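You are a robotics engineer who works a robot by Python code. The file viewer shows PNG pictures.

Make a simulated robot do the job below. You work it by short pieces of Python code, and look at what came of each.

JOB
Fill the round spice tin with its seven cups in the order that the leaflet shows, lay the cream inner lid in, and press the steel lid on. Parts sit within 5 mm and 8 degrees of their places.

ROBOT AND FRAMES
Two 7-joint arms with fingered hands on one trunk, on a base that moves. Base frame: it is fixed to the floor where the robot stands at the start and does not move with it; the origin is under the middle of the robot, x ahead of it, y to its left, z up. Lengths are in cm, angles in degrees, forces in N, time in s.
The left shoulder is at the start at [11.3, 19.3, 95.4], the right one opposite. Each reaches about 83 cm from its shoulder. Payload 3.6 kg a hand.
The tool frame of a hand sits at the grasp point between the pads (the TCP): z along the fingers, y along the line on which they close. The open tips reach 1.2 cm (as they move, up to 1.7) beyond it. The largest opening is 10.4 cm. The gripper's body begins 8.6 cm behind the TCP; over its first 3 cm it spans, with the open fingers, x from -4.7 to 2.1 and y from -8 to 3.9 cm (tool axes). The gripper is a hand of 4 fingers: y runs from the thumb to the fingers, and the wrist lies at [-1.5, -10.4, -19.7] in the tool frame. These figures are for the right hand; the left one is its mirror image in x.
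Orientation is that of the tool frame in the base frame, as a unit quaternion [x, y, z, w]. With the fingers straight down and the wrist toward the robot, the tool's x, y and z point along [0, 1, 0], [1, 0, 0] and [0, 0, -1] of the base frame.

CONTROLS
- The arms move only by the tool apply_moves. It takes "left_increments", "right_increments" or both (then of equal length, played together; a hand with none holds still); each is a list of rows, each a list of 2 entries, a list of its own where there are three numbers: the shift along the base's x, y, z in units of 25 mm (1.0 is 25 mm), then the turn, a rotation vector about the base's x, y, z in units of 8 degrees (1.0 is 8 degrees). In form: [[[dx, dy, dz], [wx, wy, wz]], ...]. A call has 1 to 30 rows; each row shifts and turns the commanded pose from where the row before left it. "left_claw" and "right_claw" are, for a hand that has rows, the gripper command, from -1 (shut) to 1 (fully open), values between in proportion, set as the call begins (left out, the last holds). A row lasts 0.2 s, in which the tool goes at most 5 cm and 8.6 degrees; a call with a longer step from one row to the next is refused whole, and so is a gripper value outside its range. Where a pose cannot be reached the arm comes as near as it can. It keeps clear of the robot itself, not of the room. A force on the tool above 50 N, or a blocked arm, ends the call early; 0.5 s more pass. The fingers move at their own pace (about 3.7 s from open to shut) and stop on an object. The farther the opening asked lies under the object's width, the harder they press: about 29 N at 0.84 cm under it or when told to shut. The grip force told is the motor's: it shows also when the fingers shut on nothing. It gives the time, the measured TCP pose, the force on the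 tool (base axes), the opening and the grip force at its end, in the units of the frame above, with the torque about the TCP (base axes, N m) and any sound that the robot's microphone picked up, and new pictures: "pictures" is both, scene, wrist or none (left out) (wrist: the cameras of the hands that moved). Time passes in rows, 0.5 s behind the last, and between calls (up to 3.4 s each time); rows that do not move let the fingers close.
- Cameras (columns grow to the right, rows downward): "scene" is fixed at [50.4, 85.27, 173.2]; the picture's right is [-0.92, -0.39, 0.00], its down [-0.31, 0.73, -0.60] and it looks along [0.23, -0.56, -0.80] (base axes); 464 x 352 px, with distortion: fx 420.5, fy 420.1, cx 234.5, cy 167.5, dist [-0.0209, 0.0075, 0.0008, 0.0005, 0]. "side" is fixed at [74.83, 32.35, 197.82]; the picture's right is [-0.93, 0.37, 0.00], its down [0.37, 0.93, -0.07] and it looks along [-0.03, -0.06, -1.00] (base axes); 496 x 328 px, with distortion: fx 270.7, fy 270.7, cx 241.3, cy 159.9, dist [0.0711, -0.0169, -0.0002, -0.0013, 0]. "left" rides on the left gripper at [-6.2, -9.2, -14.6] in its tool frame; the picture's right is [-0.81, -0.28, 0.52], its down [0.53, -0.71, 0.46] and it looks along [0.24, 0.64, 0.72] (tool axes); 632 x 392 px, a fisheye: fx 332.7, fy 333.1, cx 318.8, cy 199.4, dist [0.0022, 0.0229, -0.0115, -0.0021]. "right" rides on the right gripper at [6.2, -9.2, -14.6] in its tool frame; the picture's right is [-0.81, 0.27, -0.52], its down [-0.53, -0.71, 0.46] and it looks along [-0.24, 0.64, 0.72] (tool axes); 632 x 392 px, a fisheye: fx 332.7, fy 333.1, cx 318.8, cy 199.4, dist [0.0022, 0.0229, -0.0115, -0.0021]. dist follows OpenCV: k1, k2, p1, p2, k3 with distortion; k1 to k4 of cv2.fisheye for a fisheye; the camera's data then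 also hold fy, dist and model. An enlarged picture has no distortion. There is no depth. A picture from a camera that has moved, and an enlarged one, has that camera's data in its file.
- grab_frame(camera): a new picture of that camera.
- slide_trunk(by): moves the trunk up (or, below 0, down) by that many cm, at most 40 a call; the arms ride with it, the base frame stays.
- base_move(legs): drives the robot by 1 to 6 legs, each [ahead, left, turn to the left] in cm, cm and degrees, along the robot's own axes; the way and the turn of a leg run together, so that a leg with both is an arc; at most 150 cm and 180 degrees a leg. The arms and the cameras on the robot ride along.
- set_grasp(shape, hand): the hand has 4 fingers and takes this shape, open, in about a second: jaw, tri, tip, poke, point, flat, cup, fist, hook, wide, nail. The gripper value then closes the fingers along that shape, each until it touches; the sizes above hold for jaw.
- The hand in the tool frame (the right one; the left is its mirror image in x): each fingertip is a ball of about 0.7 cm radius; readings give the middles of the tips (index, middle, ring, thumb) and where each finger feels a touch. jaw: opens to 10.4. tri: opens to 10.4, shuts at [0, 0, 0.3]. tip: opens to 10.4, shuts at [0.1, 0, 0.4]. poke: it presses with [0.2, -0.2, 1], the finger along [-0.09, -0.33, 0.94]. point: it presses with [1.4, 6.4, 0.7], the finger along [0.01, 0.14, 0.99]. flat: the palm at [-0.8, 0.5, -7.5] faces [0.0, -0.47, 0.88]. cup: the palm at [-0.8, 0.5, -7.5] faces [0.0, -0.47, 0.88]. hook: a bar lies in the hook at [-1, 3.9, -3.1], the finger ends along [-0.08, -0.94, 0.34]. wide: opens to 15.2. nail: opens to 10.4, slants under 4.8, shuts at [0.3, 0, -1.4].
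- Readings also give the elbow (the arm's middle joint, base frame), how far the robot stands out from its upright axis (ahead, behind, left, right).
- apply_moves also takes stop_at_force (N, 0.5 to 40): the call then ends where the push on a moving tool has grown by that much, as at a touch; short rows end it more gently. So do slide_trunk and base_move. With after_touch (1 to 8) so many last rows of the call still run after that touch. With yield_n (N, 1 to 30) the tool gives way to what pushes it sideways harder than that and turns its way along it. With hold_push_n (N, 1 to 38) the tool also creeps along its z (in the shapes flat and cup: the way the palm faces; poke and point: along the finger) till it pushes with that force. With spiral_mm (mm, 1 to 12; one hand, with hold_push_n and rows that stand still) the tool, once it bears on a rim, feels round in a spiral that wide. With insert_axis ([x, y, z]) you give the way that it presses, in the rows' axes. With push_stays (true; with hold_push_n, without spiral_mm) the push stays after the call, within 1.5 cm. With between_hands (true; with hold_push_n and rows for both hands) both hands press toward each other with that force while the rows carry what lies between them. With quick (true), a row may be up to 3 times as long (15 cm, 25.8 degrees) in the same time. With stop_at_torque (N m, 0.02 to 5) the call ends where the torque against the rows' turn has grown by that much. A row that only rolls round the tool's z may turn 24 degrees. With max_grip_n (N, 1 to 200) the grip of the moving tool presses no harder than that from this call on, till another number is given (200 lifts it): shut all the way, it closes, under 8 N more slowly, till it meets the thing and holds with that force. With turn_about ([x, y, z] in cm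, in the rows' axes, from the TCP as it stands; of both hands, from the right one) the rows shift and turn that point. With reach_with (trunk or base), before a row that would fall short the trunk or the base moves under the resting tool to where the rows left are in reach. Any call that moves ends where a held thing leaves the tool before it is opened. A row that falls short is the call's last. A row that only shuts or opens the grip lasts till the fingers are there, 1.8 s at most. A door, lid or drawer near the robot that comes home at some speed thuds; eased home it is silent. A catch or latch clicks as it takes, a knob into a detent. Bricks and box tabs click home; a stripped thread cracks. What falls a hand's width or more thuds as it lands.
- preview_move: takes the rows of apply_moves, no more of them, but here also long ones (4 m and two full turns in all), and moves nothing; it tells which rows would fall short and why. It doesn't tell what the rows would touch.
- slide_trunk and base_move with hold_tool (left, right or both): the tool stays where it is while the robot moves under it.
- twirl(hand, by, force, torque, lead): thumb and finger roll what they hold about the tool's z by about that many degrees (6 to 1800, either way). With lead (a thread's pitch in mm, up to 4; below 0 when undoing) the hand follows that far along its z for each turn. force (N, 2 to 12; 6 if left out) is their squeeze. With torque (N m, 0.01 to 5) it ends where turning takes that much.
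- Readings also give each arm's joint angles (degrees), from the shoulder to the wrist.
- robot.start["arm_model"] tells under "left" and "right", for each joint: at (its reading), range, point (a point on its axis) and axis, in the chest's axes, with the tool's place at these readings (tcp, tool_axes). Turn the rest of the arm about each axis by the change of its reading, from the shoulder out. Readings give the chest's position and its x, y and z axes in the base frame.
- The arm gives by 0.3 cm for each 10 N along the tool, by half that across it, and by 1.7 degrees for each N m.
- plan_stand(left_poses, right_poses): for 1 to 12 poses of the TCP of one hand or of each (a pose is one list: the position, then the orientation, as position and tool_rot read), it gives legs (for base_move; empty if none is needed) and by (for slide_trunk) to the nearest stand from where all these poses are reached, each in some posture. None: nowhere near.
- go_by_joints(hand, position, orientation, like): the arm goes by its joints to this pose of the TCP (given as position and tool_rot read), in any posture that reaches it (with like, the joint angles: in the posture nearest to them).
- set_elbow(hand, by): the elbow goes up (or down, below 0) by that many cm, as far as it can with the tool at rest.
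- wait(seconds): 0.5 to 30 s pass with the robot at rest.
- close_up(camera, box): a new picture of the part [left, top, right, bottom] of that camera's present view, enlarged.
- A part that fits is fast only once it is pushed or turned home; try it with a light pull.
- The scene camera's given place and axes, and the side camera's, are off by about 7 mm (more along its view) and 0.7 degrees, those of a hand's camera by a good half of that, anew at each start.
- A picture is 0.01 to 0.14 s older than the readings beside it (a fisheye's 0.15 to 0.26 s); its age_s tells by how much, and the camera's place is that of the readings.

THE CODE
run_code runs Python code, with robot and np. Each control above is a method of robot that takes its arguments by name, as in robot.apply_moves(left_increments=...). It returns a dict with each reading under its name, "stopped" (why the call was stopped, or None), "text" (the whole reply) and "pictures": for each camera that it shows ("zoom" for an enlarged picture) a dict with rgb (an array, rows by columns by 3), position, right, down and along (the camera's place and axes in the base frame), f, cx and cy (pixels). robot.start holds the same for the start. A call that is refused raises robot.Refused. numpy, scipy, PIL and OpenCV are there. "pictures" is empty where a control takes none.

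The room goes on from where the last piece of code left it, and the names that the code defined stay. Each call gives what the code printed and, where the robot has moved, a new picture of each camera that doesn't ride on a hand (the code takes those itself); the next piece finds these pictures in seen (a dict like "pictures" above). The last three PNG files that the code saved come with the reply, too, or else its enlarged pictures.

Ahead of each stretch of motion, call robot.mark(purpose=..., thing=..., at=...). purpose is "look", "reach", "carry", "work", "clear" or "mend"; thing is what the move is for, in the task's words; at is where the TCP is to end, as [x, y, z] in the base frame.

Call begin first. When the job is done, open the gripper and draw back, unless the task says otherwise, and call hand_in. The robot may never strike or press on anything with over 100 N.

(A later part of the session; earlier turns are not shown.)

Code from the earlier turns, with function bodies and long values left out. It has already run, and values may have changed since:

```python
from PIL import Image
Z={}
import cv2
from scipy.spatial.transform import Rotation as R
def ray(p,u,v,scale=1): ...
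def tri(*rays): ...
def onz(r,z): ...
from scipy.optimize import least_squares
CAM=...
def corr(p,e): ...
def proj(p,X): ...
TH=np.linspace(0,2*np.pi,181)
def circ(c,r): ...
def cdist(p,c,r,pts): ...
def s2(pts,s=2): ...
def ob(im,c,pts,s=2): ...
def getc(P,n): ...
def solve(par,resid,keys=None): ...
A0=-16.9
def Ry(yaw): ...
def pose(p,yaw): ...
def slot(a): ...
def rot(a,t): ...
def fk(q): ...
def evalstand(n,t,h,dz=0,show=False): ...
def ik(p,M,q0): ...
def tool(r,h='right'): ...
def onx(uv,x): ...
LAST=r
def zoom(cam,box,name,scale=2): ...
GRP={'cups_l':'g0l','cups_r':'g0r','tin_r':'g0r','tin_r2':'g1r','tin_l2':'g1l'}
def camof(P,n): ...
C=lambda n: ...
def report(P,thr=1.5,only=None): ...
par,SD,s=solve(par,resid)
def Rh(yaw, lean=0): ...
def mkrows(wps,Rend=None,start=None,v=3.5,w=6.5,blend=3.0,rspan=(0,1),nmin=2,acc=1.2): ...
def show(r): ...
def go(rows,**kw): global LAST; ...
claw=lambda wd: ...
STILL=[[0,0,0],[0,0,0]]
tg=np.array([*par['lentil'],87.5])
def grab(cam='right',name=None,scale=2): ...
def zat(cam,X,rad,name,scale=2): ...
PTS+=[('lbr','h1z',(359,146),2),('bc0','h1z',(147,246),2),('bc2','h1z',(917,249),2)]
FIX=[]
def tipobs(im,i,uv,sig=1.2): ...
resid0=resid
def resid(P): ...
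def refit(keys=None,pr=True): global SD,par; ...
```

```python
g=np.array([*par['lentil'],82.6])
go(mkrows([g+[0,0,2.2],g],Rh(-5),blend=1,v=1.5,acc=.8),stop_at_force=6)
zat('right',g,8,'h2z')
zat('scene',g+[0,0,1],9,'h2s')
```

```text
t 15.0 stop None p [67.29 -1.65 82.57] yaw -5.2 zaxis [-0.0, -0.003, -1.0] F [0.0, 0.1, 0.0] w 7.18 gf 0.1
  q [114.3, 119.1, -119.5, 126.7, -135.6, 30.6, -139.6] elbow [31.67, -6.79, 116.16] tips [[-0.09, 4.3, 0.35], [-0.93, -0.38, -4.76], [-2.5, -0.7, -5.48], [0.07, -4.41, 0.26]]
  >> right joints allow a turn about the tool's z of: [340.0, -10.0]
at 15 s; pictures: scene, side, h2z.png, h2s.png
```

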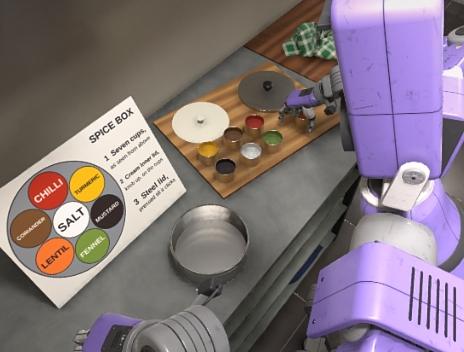

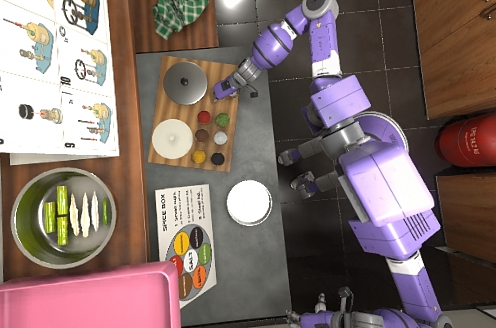

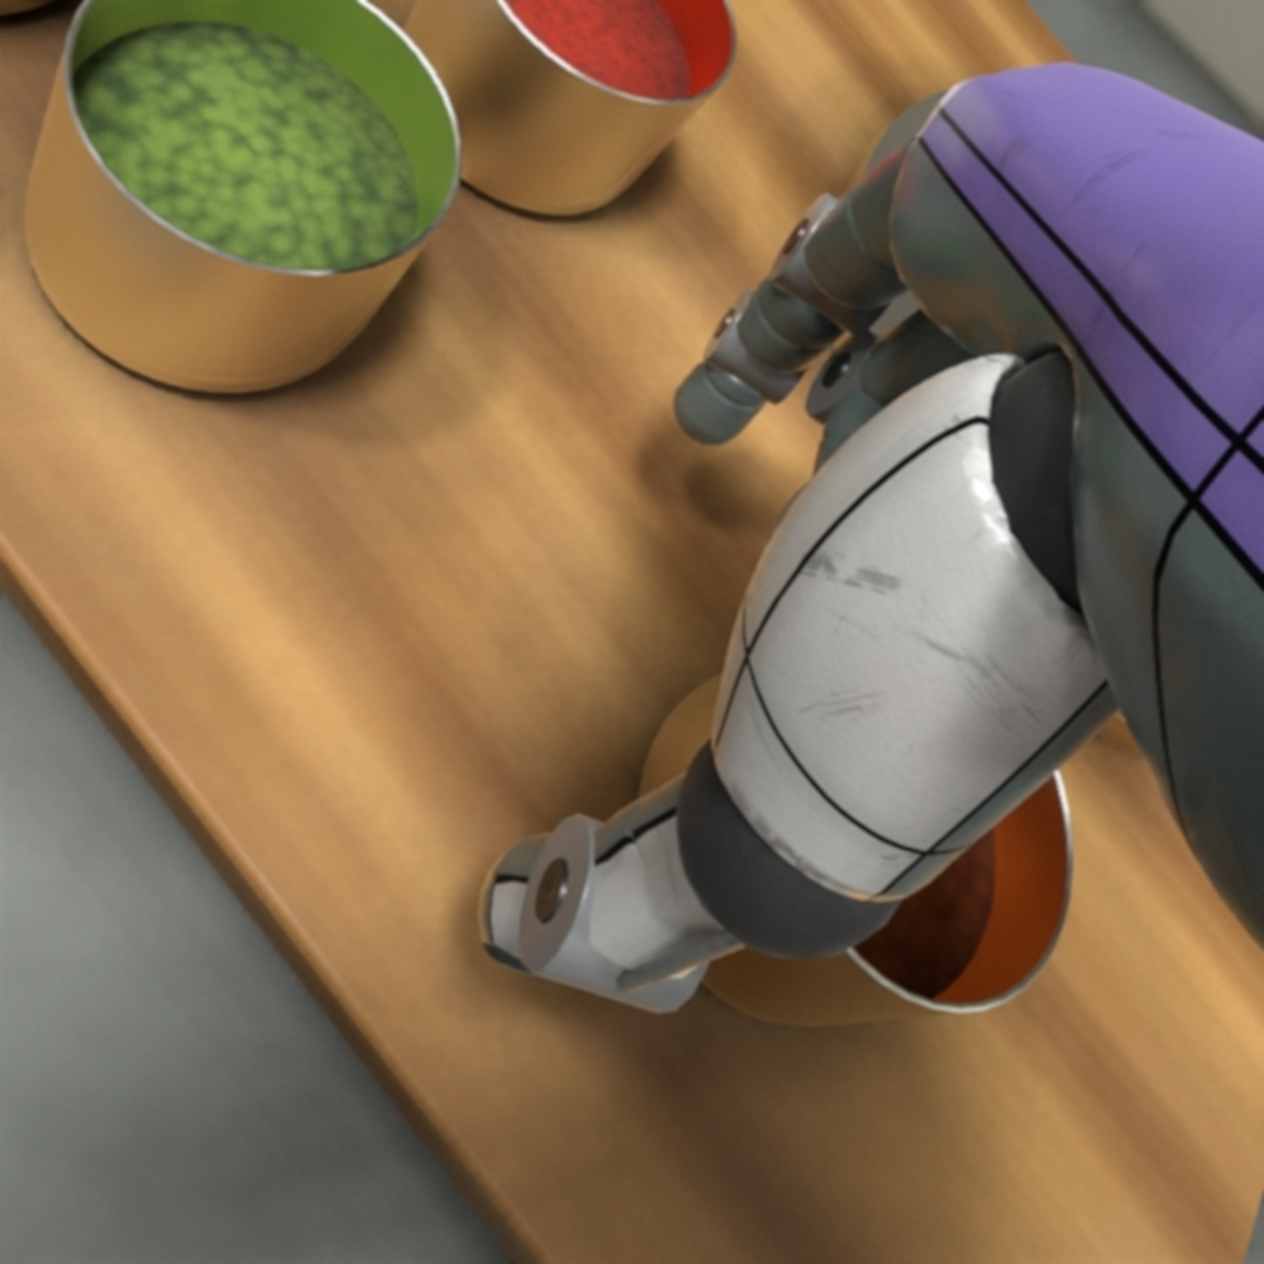

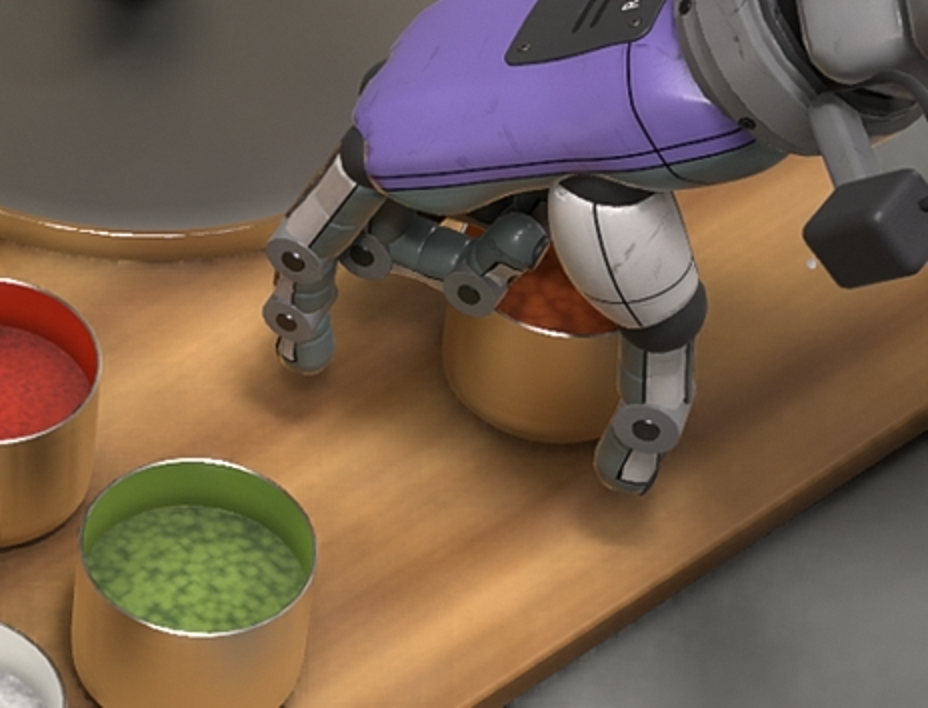

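```python
zat('side',g+[0,-2,0],10,'h2d')
zat('scene',g+[-1,-4,-1],7,'h2s2')
def circ3(c,r,Rm): return np.array(c)+ (np.c_[r*np.cos(TH),r*np.sin(TH),0*TH])@Rm.T
def pdist(p,X3,pts):
    Q=proj(p,X3);A=Q[:-1];D=Q[1:]-A;Mi=A+D/2
    i=np.argmin(((pts[:,None]-Mi[None])**2).sum(2),1)
    d=D[i]/np.linalg.norm(D[i],axis=1)[:,None];w=pts-A[i]
    return d[:,0]*w[:,1]-d[:,1]*w[:,0]
def fitcup(obs,c0,tilt=True,zfix=None,r=None,h=3.85):
    r=r or par['rc'][0]
    def f(x):
        Rm=R.from_rotvec(np.radians([x[3],x[4],0])).as_matrix();out=[]
        for im,kind,pts in obs:
            c=x[:3]-(Rm[:,2]*h if kind=='b' else 0)
            out.append(pdist(C(im),circ3(c,r,Rm),s2(pts))*(0.5 if kind=='b' else 1))
        out.append(x[3:]*(0.02 if tilt else 50))
        if zfix is not None: out.append([(x[2]-zfix)*20])
        return np.concatenate(out)
    s=least_squares(f,np.r_[c0,0,0]);print('cup',s.x,'rms %.2f'%np.sqrt(np.mean(s.fun**2)));return s.x
fitcup([('h2z','r',[(1073,858),(962,1013),(1058,773),(848,950)]),('h2s','r',[(572,338),(500,312)]),('h2s','b',[(560,443)]),('h2z','b',[(642,785),(700,686)])],[66,-6,83])
fitcup([('h2z','r',[(64,70),(462,160),(315,276)]),('h2s','r',[(80,545),(318,551),(195,458),(202,637)]),('h2z','b',[(225,392)])],[71,6,83])
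```

```text
cup [66.17 -6.73 83.29 -0.53  0.95] rms 0.96
cup [71.61  6.39 83.35 -0.16  0.95] rms 1.62
at 15 s; pictures: h2d.png, h2s2.png
```

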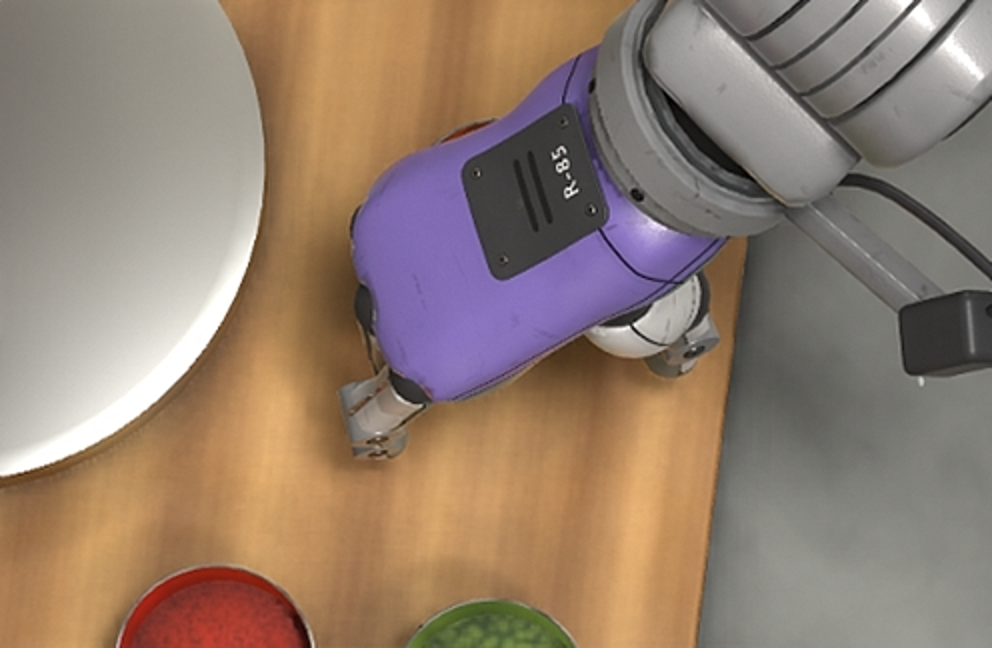

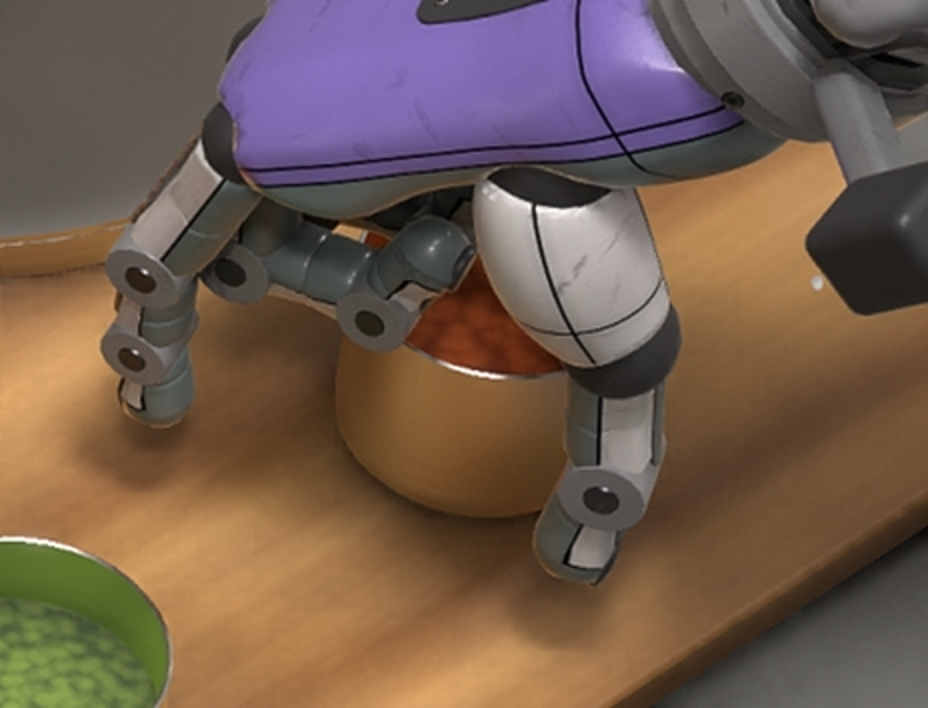

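```python
GRP['h2z']='h2';par['j_h2']=np.zeros(6)
ob('h2z','fennel',[(65,70),(461,160),(315,275)]);ob('h2z','chilli',[(737,42),(668,102)]);ob('h2s','fennel',[(80,545),(318,551),(195,458),(202,637)])
tipobs('h2z',0,(711,407),2);tipobs('h2s',0,(305,349),1.8);tipobs('h2s',3,(627,461),1.8)
refit(pr=False)
for k in['zc','rc','ri','tin','zt','zf','e_right','e_scene','j_h2']:print(k,par[k])
c=fitcup([('h2z','r',[(1072,858),(962,1012),(1058,773),(848,949)]),('h2s','r',[(572,338),(500,312)]),('h2s','b',[(560,443)])],[66,-6,83],tilt=False,zfix=par['zc'][0])
g=np.array([c[0],c[1],82.65]);xh=Rh(-5).apply([1,0,0])
robot.mark(purpose='mend',thing='lentil cup',at=list(map(float,g)))
go(mkrows([g+3.5*xh,g],Rh(-5),blend=1,v=1.0,acc=.5),stop_at_force=6)
zat('right',g,7,'h3z',1.5)
zat('scene',g+[0,0,1],8,'h3s')
```

```text
0.7764196414719735 5.523737252729838
fix h1z [0.43 0.61]
fix h1s [ 1.63 -1.13]
fix h1s [0.05 2.22]
fix h2z [-0.48 -6.61]
fix h2s [ 0.08 -2.95]
fix h2s [-2.14  1.2 ]
zc [83.24]
rc [2.91]
ri [8.91]
tin [74.27 43.33]
zt [85.03]
zf [78.3]
e_right [ 0.49 -0.37 -0.34  0.42 -0.56 -0.32]
e_scene [-0.34 -0.65  0.17  0.39  0.23 -0.03]
j_h2 [-0.01  0.06  0.01 -0.05 -0.02 -0.01]
cup [66.02 -6.79 83.23  0.    0.  ] rms 0.53
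t 17.8 stop None p [66.05 -6.77 82.74] yaw -5.1 zaxis [-0.001, 0.007, -1.0] F [0.1, 1.4, 0.3] w 7.18 gf 0.0
  q [98.9, 118.7, -110.1, 117.8, -120.1, 17.7, -152.0] elbow [32.55, -6.9, 120.24] tips [[-0.09, 4.3, 0.35], [-0.93, -0.38, -4.76], [-2.5, -0.7, -5.48], [0.07, -4.41, 0.26]]
  >> right joints allow a turn about the tool's z of: [350.0, 0.0]
at 18 s; pictures: scene, side, h3z.png, h3s.png
```

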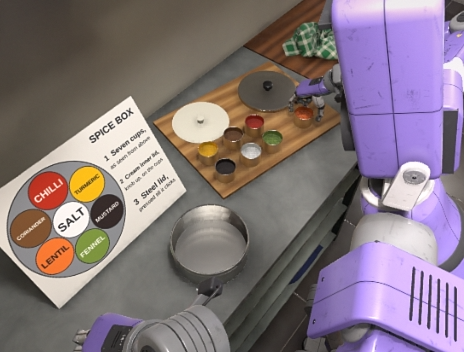

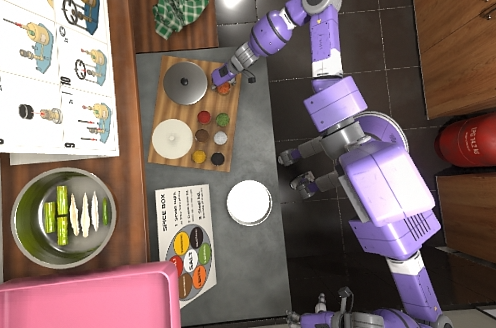

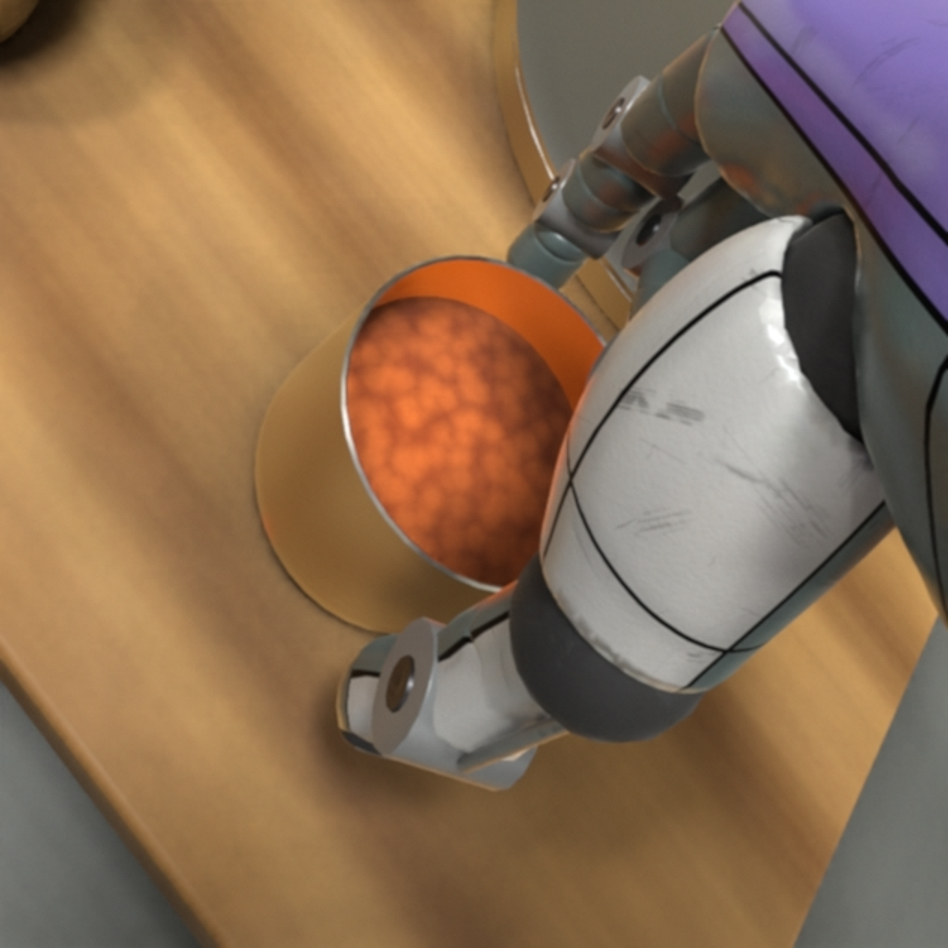

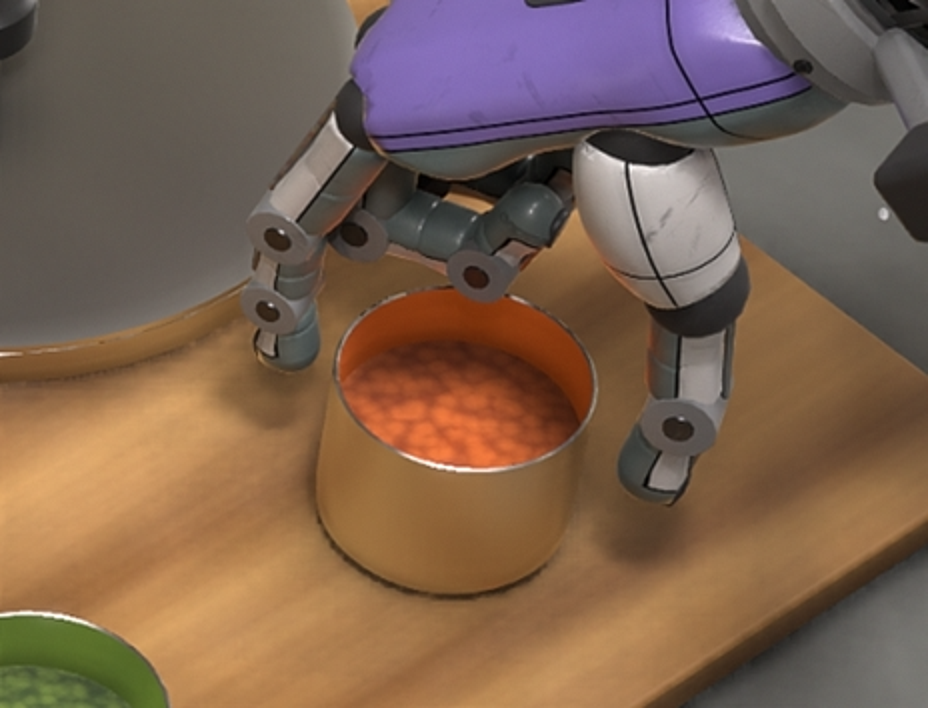

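```python
from scipy.ndimage import map_coordinates,gaussian_filter1d
par['rm']=np.array([2.84])
def labim(n):
    if 'lab' not in Z[n]: Z[n]['lab']=cv2.cvtColor(cv2.GaussianBlur(Z[n]['rgb'].astype(np.float32)/255,(0,0),0.5),cv2.COLOR_RGB2Lab)
    return Z[n]['lab']
def rimpts(n,c,r=None,band=0.3,wd=0.12,Rm=np.eye(3),N=72,thr=5,tol=0.9):
    r=r or par['rm'][0];cam=C(n);L=labim(n);H,W=L.shape[:2];th=np.linspace(0,2*np.pi,N,endpoint=False)
    f=lambda rr,t:proj(cam,np.array(c[:3])+np.c_[rr*np.cos(t),rr*np.sin(t),0*t]@Rm.T)
    Q=f(r,th);Tn=f(r,th+.01)-Q;Tn/=np.linalg.norm(Tn,axis=1)[:,None];Nn=np.c_[Tn[:,1],-Tn[:,0]]
    sc_=((f(r+.1,th)-Q)*Nn).sum(1)/.1;Nn*=np.sign(sc_)[:,None];sc_=np.abs(sc_);ppc=sc_.max()
    B=int(band*ppc*4);pad=int(4*max(2,wd*ppc))+2;off=np.arange(-B-pad,B+pad+1)/4;S=np.zeros((N,2*B+1))
    for i in range(N):
        if not(3<Q[i,0]<W-4 and 3<Q[i,1]<H-4): continue
        pr=0
        for tt in(-1.5,0,1.5):
            X=Q[i]+off[:,None]*Nn[i]+tt*Tn[i];pr=pr+np.stack([map_coordinates(L[...,k],[X[:,1],X[:,0]],order=1,mode='nearest') for k in range(3)],1)/3
        d=int(4*max(2,wd*sc_[i]));m=pr[pad:-pad];a=m-pr[pad-d:len(pr)-pad-d];b=m-pr[pad+d:len(pr)-pad+d]
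        S[i]=np.sqrt(np.maximum(a*b,0).sum(1))
    best=(-1,);Sc=np.sqrt(np.minimum(S,25));gr=np.arange(-B,B+1,2)
    for dr in(-4,-2,0,2,4):
        ix=np.round(B+dr+gr[:,None,None]*Nn[None,None,:,0]+gr[None,:,None]*Nn[None,None,:,1]).astype(int);ok=(ix>=0)&(ix<=2*B)
        sm=(Sc[np.arange(N)[None,None,:],np.clip(ix,0,2*B)]*ok).sum(2);j=np.unravel_index(sm.argmax(),sm.shape)
        if sm[j]>best[0]: best=(sm[j],ix[j])
    out=[];o=[];tt=[]
    for i,k in enumerate(best[1]):
        lo,hi=max(0,k-8),min(2*B,k+8)
        if hi-lo<6: continue
        j=lo+S[i,lo:hi+1].argmax()
        if S[i,j]>thr and lo<j<hi: out.append(Q[i]+(j-B)/4*Nn[i]);o.append((j-B)/4);tt.append(i)
    if len(out)<8: return np.zeros((0,2))
    o=np.array(o);nn=Nn[tt];A=np.c_[np.ones(len(o)),nn,nn[:,0]**2-nn[:,1]**2,nn[:,0]*nn[:,1]]
    x=least_squares(lambda x:np.r_[A@x-o,0.3*x[3:]],np.r_[np.linalg.lstsq(A[:,:3],o,rcond=None)[0],0,0],loss='cauchy',f_scale=.4).x
    return np.array(out)[np.abs(A@x-o)<tol]
MARK={}
def findcup(ims,c0,zfix=None,tilt=False,band=0.35,r=None,label='cup',**kw):
    r=r or par['rm'][0];x=np.r_[c0[:3],0,0]
    for bd in(band,0.12):
        Rm=R.from_rotvec(np.radians([x[3],x[4],0])).as_matrix()
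        ob_=[(im,rimpts(im,x,r,bd,Rm=Rm,**kw)) for im in ims];ob_=[o for o in ob_ if len(o[1])];cams={im:C(im) for im in ims}
        def f(y):
            Rm=R.from_rotvec(np.radians([y[3],y[4],0])).as_matrix()
            return np.concatenate([pdist(cams[im],circ3(y[:3],r,Rm),p) for im,p in ob_]+[y[3:]*(0.05 if tilt else 100)]+([[(y[2]-zfix)*300]] if zfix is not None else []))
        if zfix is not None: x[2]=zfix
        s=least_squares(f,x,loss='soft_l1',f_scale=.6);x=s.x
    for im,p in ob_: MARK.setdefault(im,{})[label]=p
    print(label,x,'n',[len(p) for _,p in ob_],'rms %.2f'%np.sqrt(np.mean(s.fun**2)));return x
def overlay(n,scale=1.5,circles=()):
    im=cv2.resize(Z[n]['rgb'],None,fx=scale,fy=scale,interpolation=cv2.INTER_CUBIC).copy()
    for p in MARK.get(n,{}).values():
        for u,v in (p+.5)*scale-.5: cv2.circle(im,(int(round(u)),int(round(v))),1,(0,255,255),-1)
    for c,r in circles:
        for u,v in (proj(C(n),circ(c,r))[::2]+.5)*scale-.5: cv2.circle(im,(int(round(u)),int(round(v))),1,(255,0,255),-1)
    Image.fromarray(im).save(n+'.png')
def intool(X):
    p,Rt=tool(LAST);return Rt.inv().apply(np.array(X[:3])-p)
c0=[66.02,-6.79,83.23]
a=findcup(['h3z'],c0,zfix=83.24);b=findcup(['h3s'],c0,zfix=83.24);c=findcup(['h3z','h3s'],c0,tilt=True);c=findcup(['h3z','h3s'],c0)
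print(intool(c));overlay('h3z');overlay('h3s')
```

```text
cup [66.07 -6.81 83.24  0.   -0.  ] n [43] rms 0.62
cup [66.04 -6.72 83.24 -0.   -0.  ] n [67] rms 0.60
cup [66.09 -6.82 83.19 -0.41 -0.39] n [42, 67] rms 0.94
cup [66.08 -6.81 83.2  -0.   -0.  ] n [44, 66] rms 0.98
[-0.03  0.03 -0.46]
at 18 s; pictures: h3z.png, h3s.png
```

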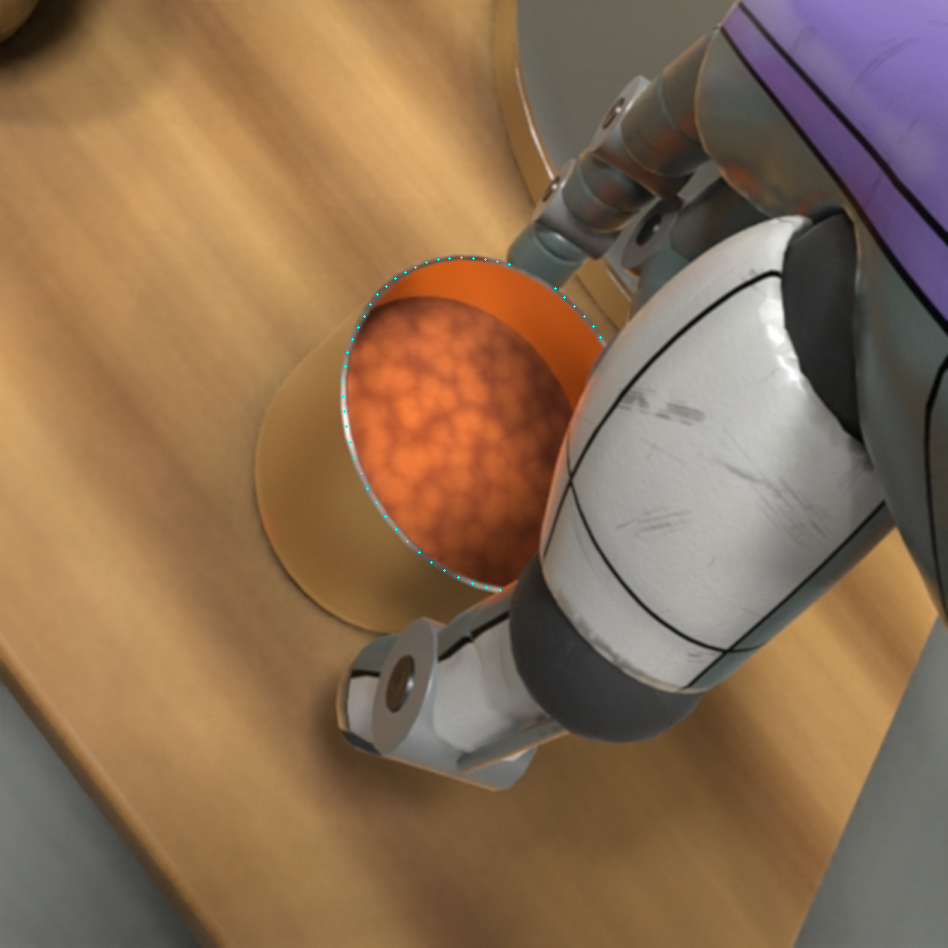

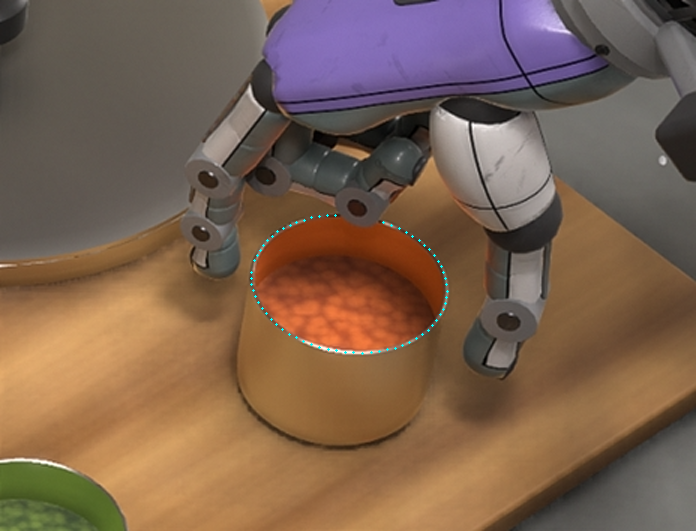

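```python
robot.mark(purpose='reach',thing='lentil cup',at=list(map(float,g)))
go([STILL],right_claw=-1,max_grip_n=8)
zat('right',g,7,'h4z',1.5);zat('scene',g+[0,0,1],8,'h4s')
c=findcup(['h4z','h4s'],c,tilt=True);print(intool(c));overlay('h4z');overlay('h4s',2)
```

```text
t 19.5 stop None p [66.04 -6.76 82.73] yaw -5.2 zaxis [-0.001, 0.007, -1.0] F [-0.3, 0.3, -0.5] w 5.11 gf 8.4
  q [99.0, 118.7, -110.1, 117.8, -120.3, 17.8, -151.9] elbow [32.55, -6.9, 120.24] tips [[0.07, 3.31, 0.42], [-0.88, -0.26, -5.16], [-2.48, -0.75, -5.98], [-0.04, -3.37, 0.3]]
  >> left_mean force: [-0.3, -0.17, -0.12]
  >> right_mean force: [-0.1, 0.2, 0.06]
  >> right_touch: [[0.2, 2.85, 0.44], -, -, [0.15, -2.76, 0.33]]
  >> right joints allow a turn about the tool's z of: [350.0, 0.0]
cup [65.99 -6.64 83.32 -0.42 -0.34] n [39, 62] rms 0.47
[ 0.12 -0.06 -0.59]
at 19 s; pictures: scene, side, h4z.png, h4s.png
```

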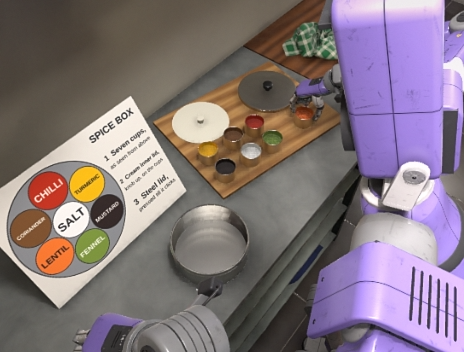

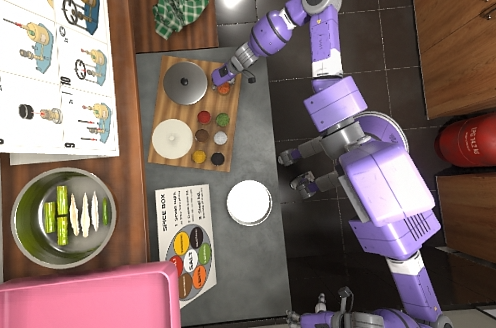

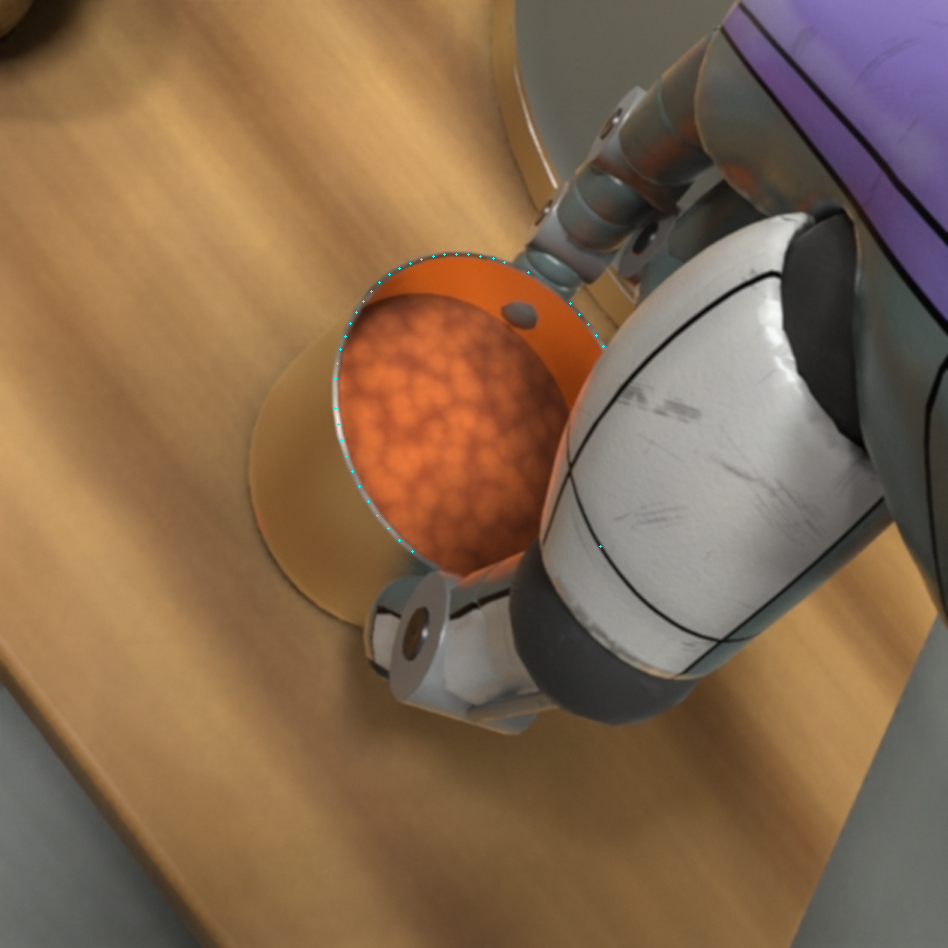

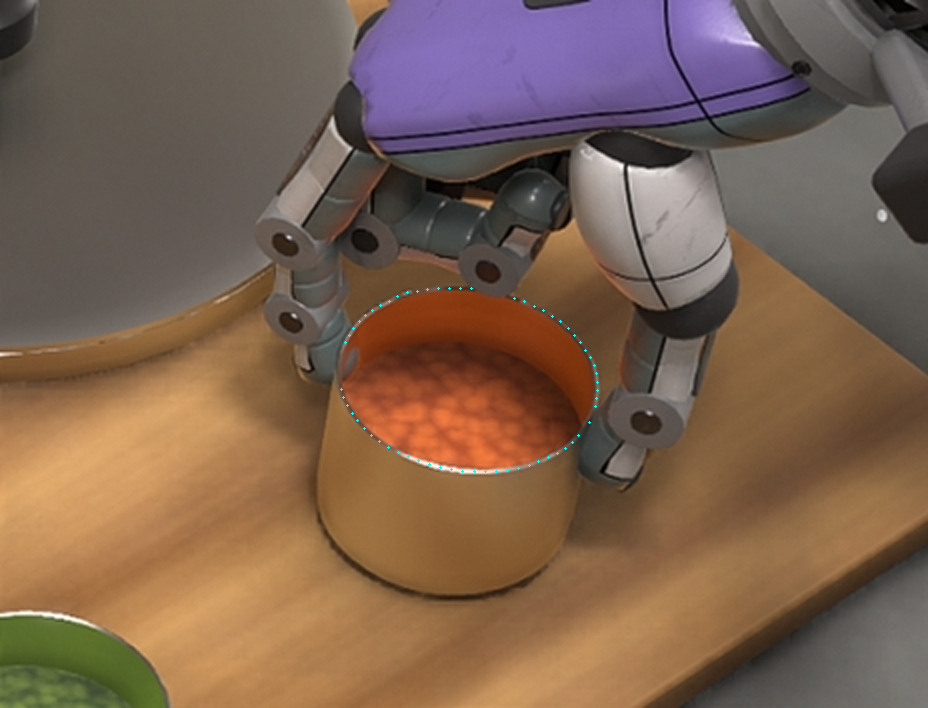

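```python
def slot(a,rad,z): return np.array([par['tin'][0]+rad*np.cos(np.radians(A0+a)),par['tin'][1]+rad*np.sin(np.radians(A0+a)),z])
p,Rt=tool(LAST);h=slot(120,5.5,90.0)
rows=mkrows([[p[0],p[1],91.5],[h[0],h[1],92],h],Rh(A0+30),blend=[3.5,2],v=3.5,acc=.9,rspan=(.2,.9))
pv=robot.preview_move(right_increments=rows)['text'].split('\n')[0];print(len(rows),pv)
if pv.startswith('every'):
    robot.mark(purpose='carry',thing='lentil cup',at=list(map(float,slot(120,6,82.2))))
    go(rows)
    zat('right',(h+slot(0,0,84))/2-[0,0,3],13,'p1z');zat('right',h,6,'p1y');zoom('scene',[160,190,265,292],'p1s');zoom('left',[545,85,632,265],'p1l')
    c=findcup(['p1y','p1s'],h+[0,0,.6],tilt=True,band=.5);print(intool(c))
    overlay('p1z',2,[([*par['tin'],par['zt'][0]],par['ri'][0]),([*par['tin'],par['zf'][0]],par['ri'][0])]);overlay('p1s',2,[([*par['tin'],par['zt'][0]],par['ri'][0])]);overlay('p1y')
```

```text
23 right hand would fall short: row 8, 9, 10, 11, 12, 13, 14, 15, 16, 17, 18, 19, 20, 21 (row 8: joint 4 at its end (1 is at the shoulder); short by 0.8 cm and 0.0 degrees; another posture of the arm reaches the last pose; with reach_with the robot looks for a place from which the rows are in reach)
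at 19 s; pictures: scene, side
```

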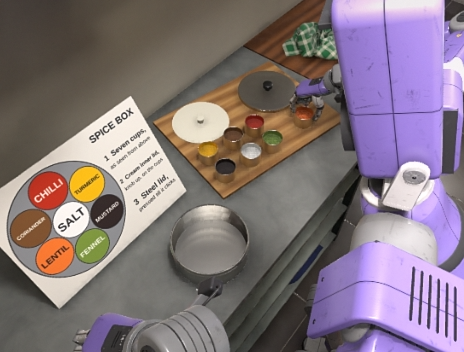

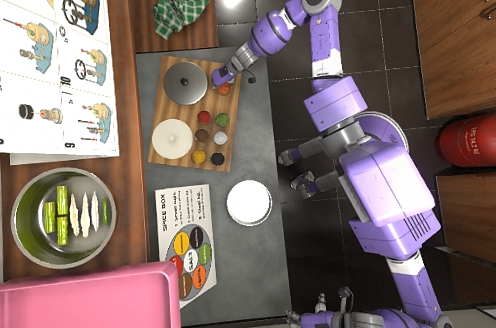

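```python
for vx in(77,80,83):
    rows=mkrows([[p[0],p[1],91.5],[vx,19,92],[h[0],h[1],92],h],Rh(A0+30),blend=[3.5,14,2],v=3.5,acc=.9,rspan=(.2,.9))
    pv=robot.preview_move(right_increments=rows)['text'].split('\n')[0];print(len(rows),pv)
    if pv.startswith('every'): break
if pv.startswith('every'):
    robot.mark(purpose='carry',thing='lentil cup',at=list(map(float,slot(120,6,82.2))))
    go(rows)
    zat('right',[*par['tin'],84],13,'p1z');zat('right',h,6,'p1y');zoom('scene',[160,190,265,292],'p1s');zoom('left',[545,85,632,265],'p1l')
    c=findcup(['p1y','p1s'],h+[0,0,.6],tilt=True,band=.5);print(intool(c))
    overlay('p1z',2,[([*par['tin'],par['zt'][0]],par['ri'][0]),([*par['tin'],par['zf'][0]],par['ri'][0])]);overlay('p1s',2,[([*par['tin'],par['zt'][0]],par['ri'][0])]);overlay('p1y')
```

```text
23 right hand would fall short: row 12, 13, 14, 15, 16, 17, 18, 19 (row 12: joint 4 at its end (1 is at the shoulder); short by 2.4 cm and 1.0 degrees; another posture of the arm reaches the last pose; with reach_with the robot looks for a place from which the rows are in reach)
23 every row is in reach
t 24.6 stop None p [72.92 48.67 89.92] yaw 13.1 zaxis [0.002, -0.004, -1.0] F [-0.2, 0.5, -1.1] w 5.1 gf 7.7
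  q [104.4, 19.8, -93.6, 129.1, -141.8, 98.2, -82.3] elbow [72.33, 17.35, 109.48] tips [[0.07, 3.31, 0.42], [-0.87, -0.26, -5.77], [-2.5, -0.4, -6.55], [-0.04, -3.37, 0.3]]
  >> right_touch: [[0.14, 2.91, 0.37], -, -, [0.16, -2.8, 0.42]]
  >> right joints allow a turn about the tool's z of: [280.0, -70.0]
cup [72.79 48.86 90.98 -0.03  1.89] n [26, 34] rms 0.77
[ 0.21 -0.08 -1.06]
at 25 s; pictures: scene, side, p1z.png, p1s.png, p1y.png
```

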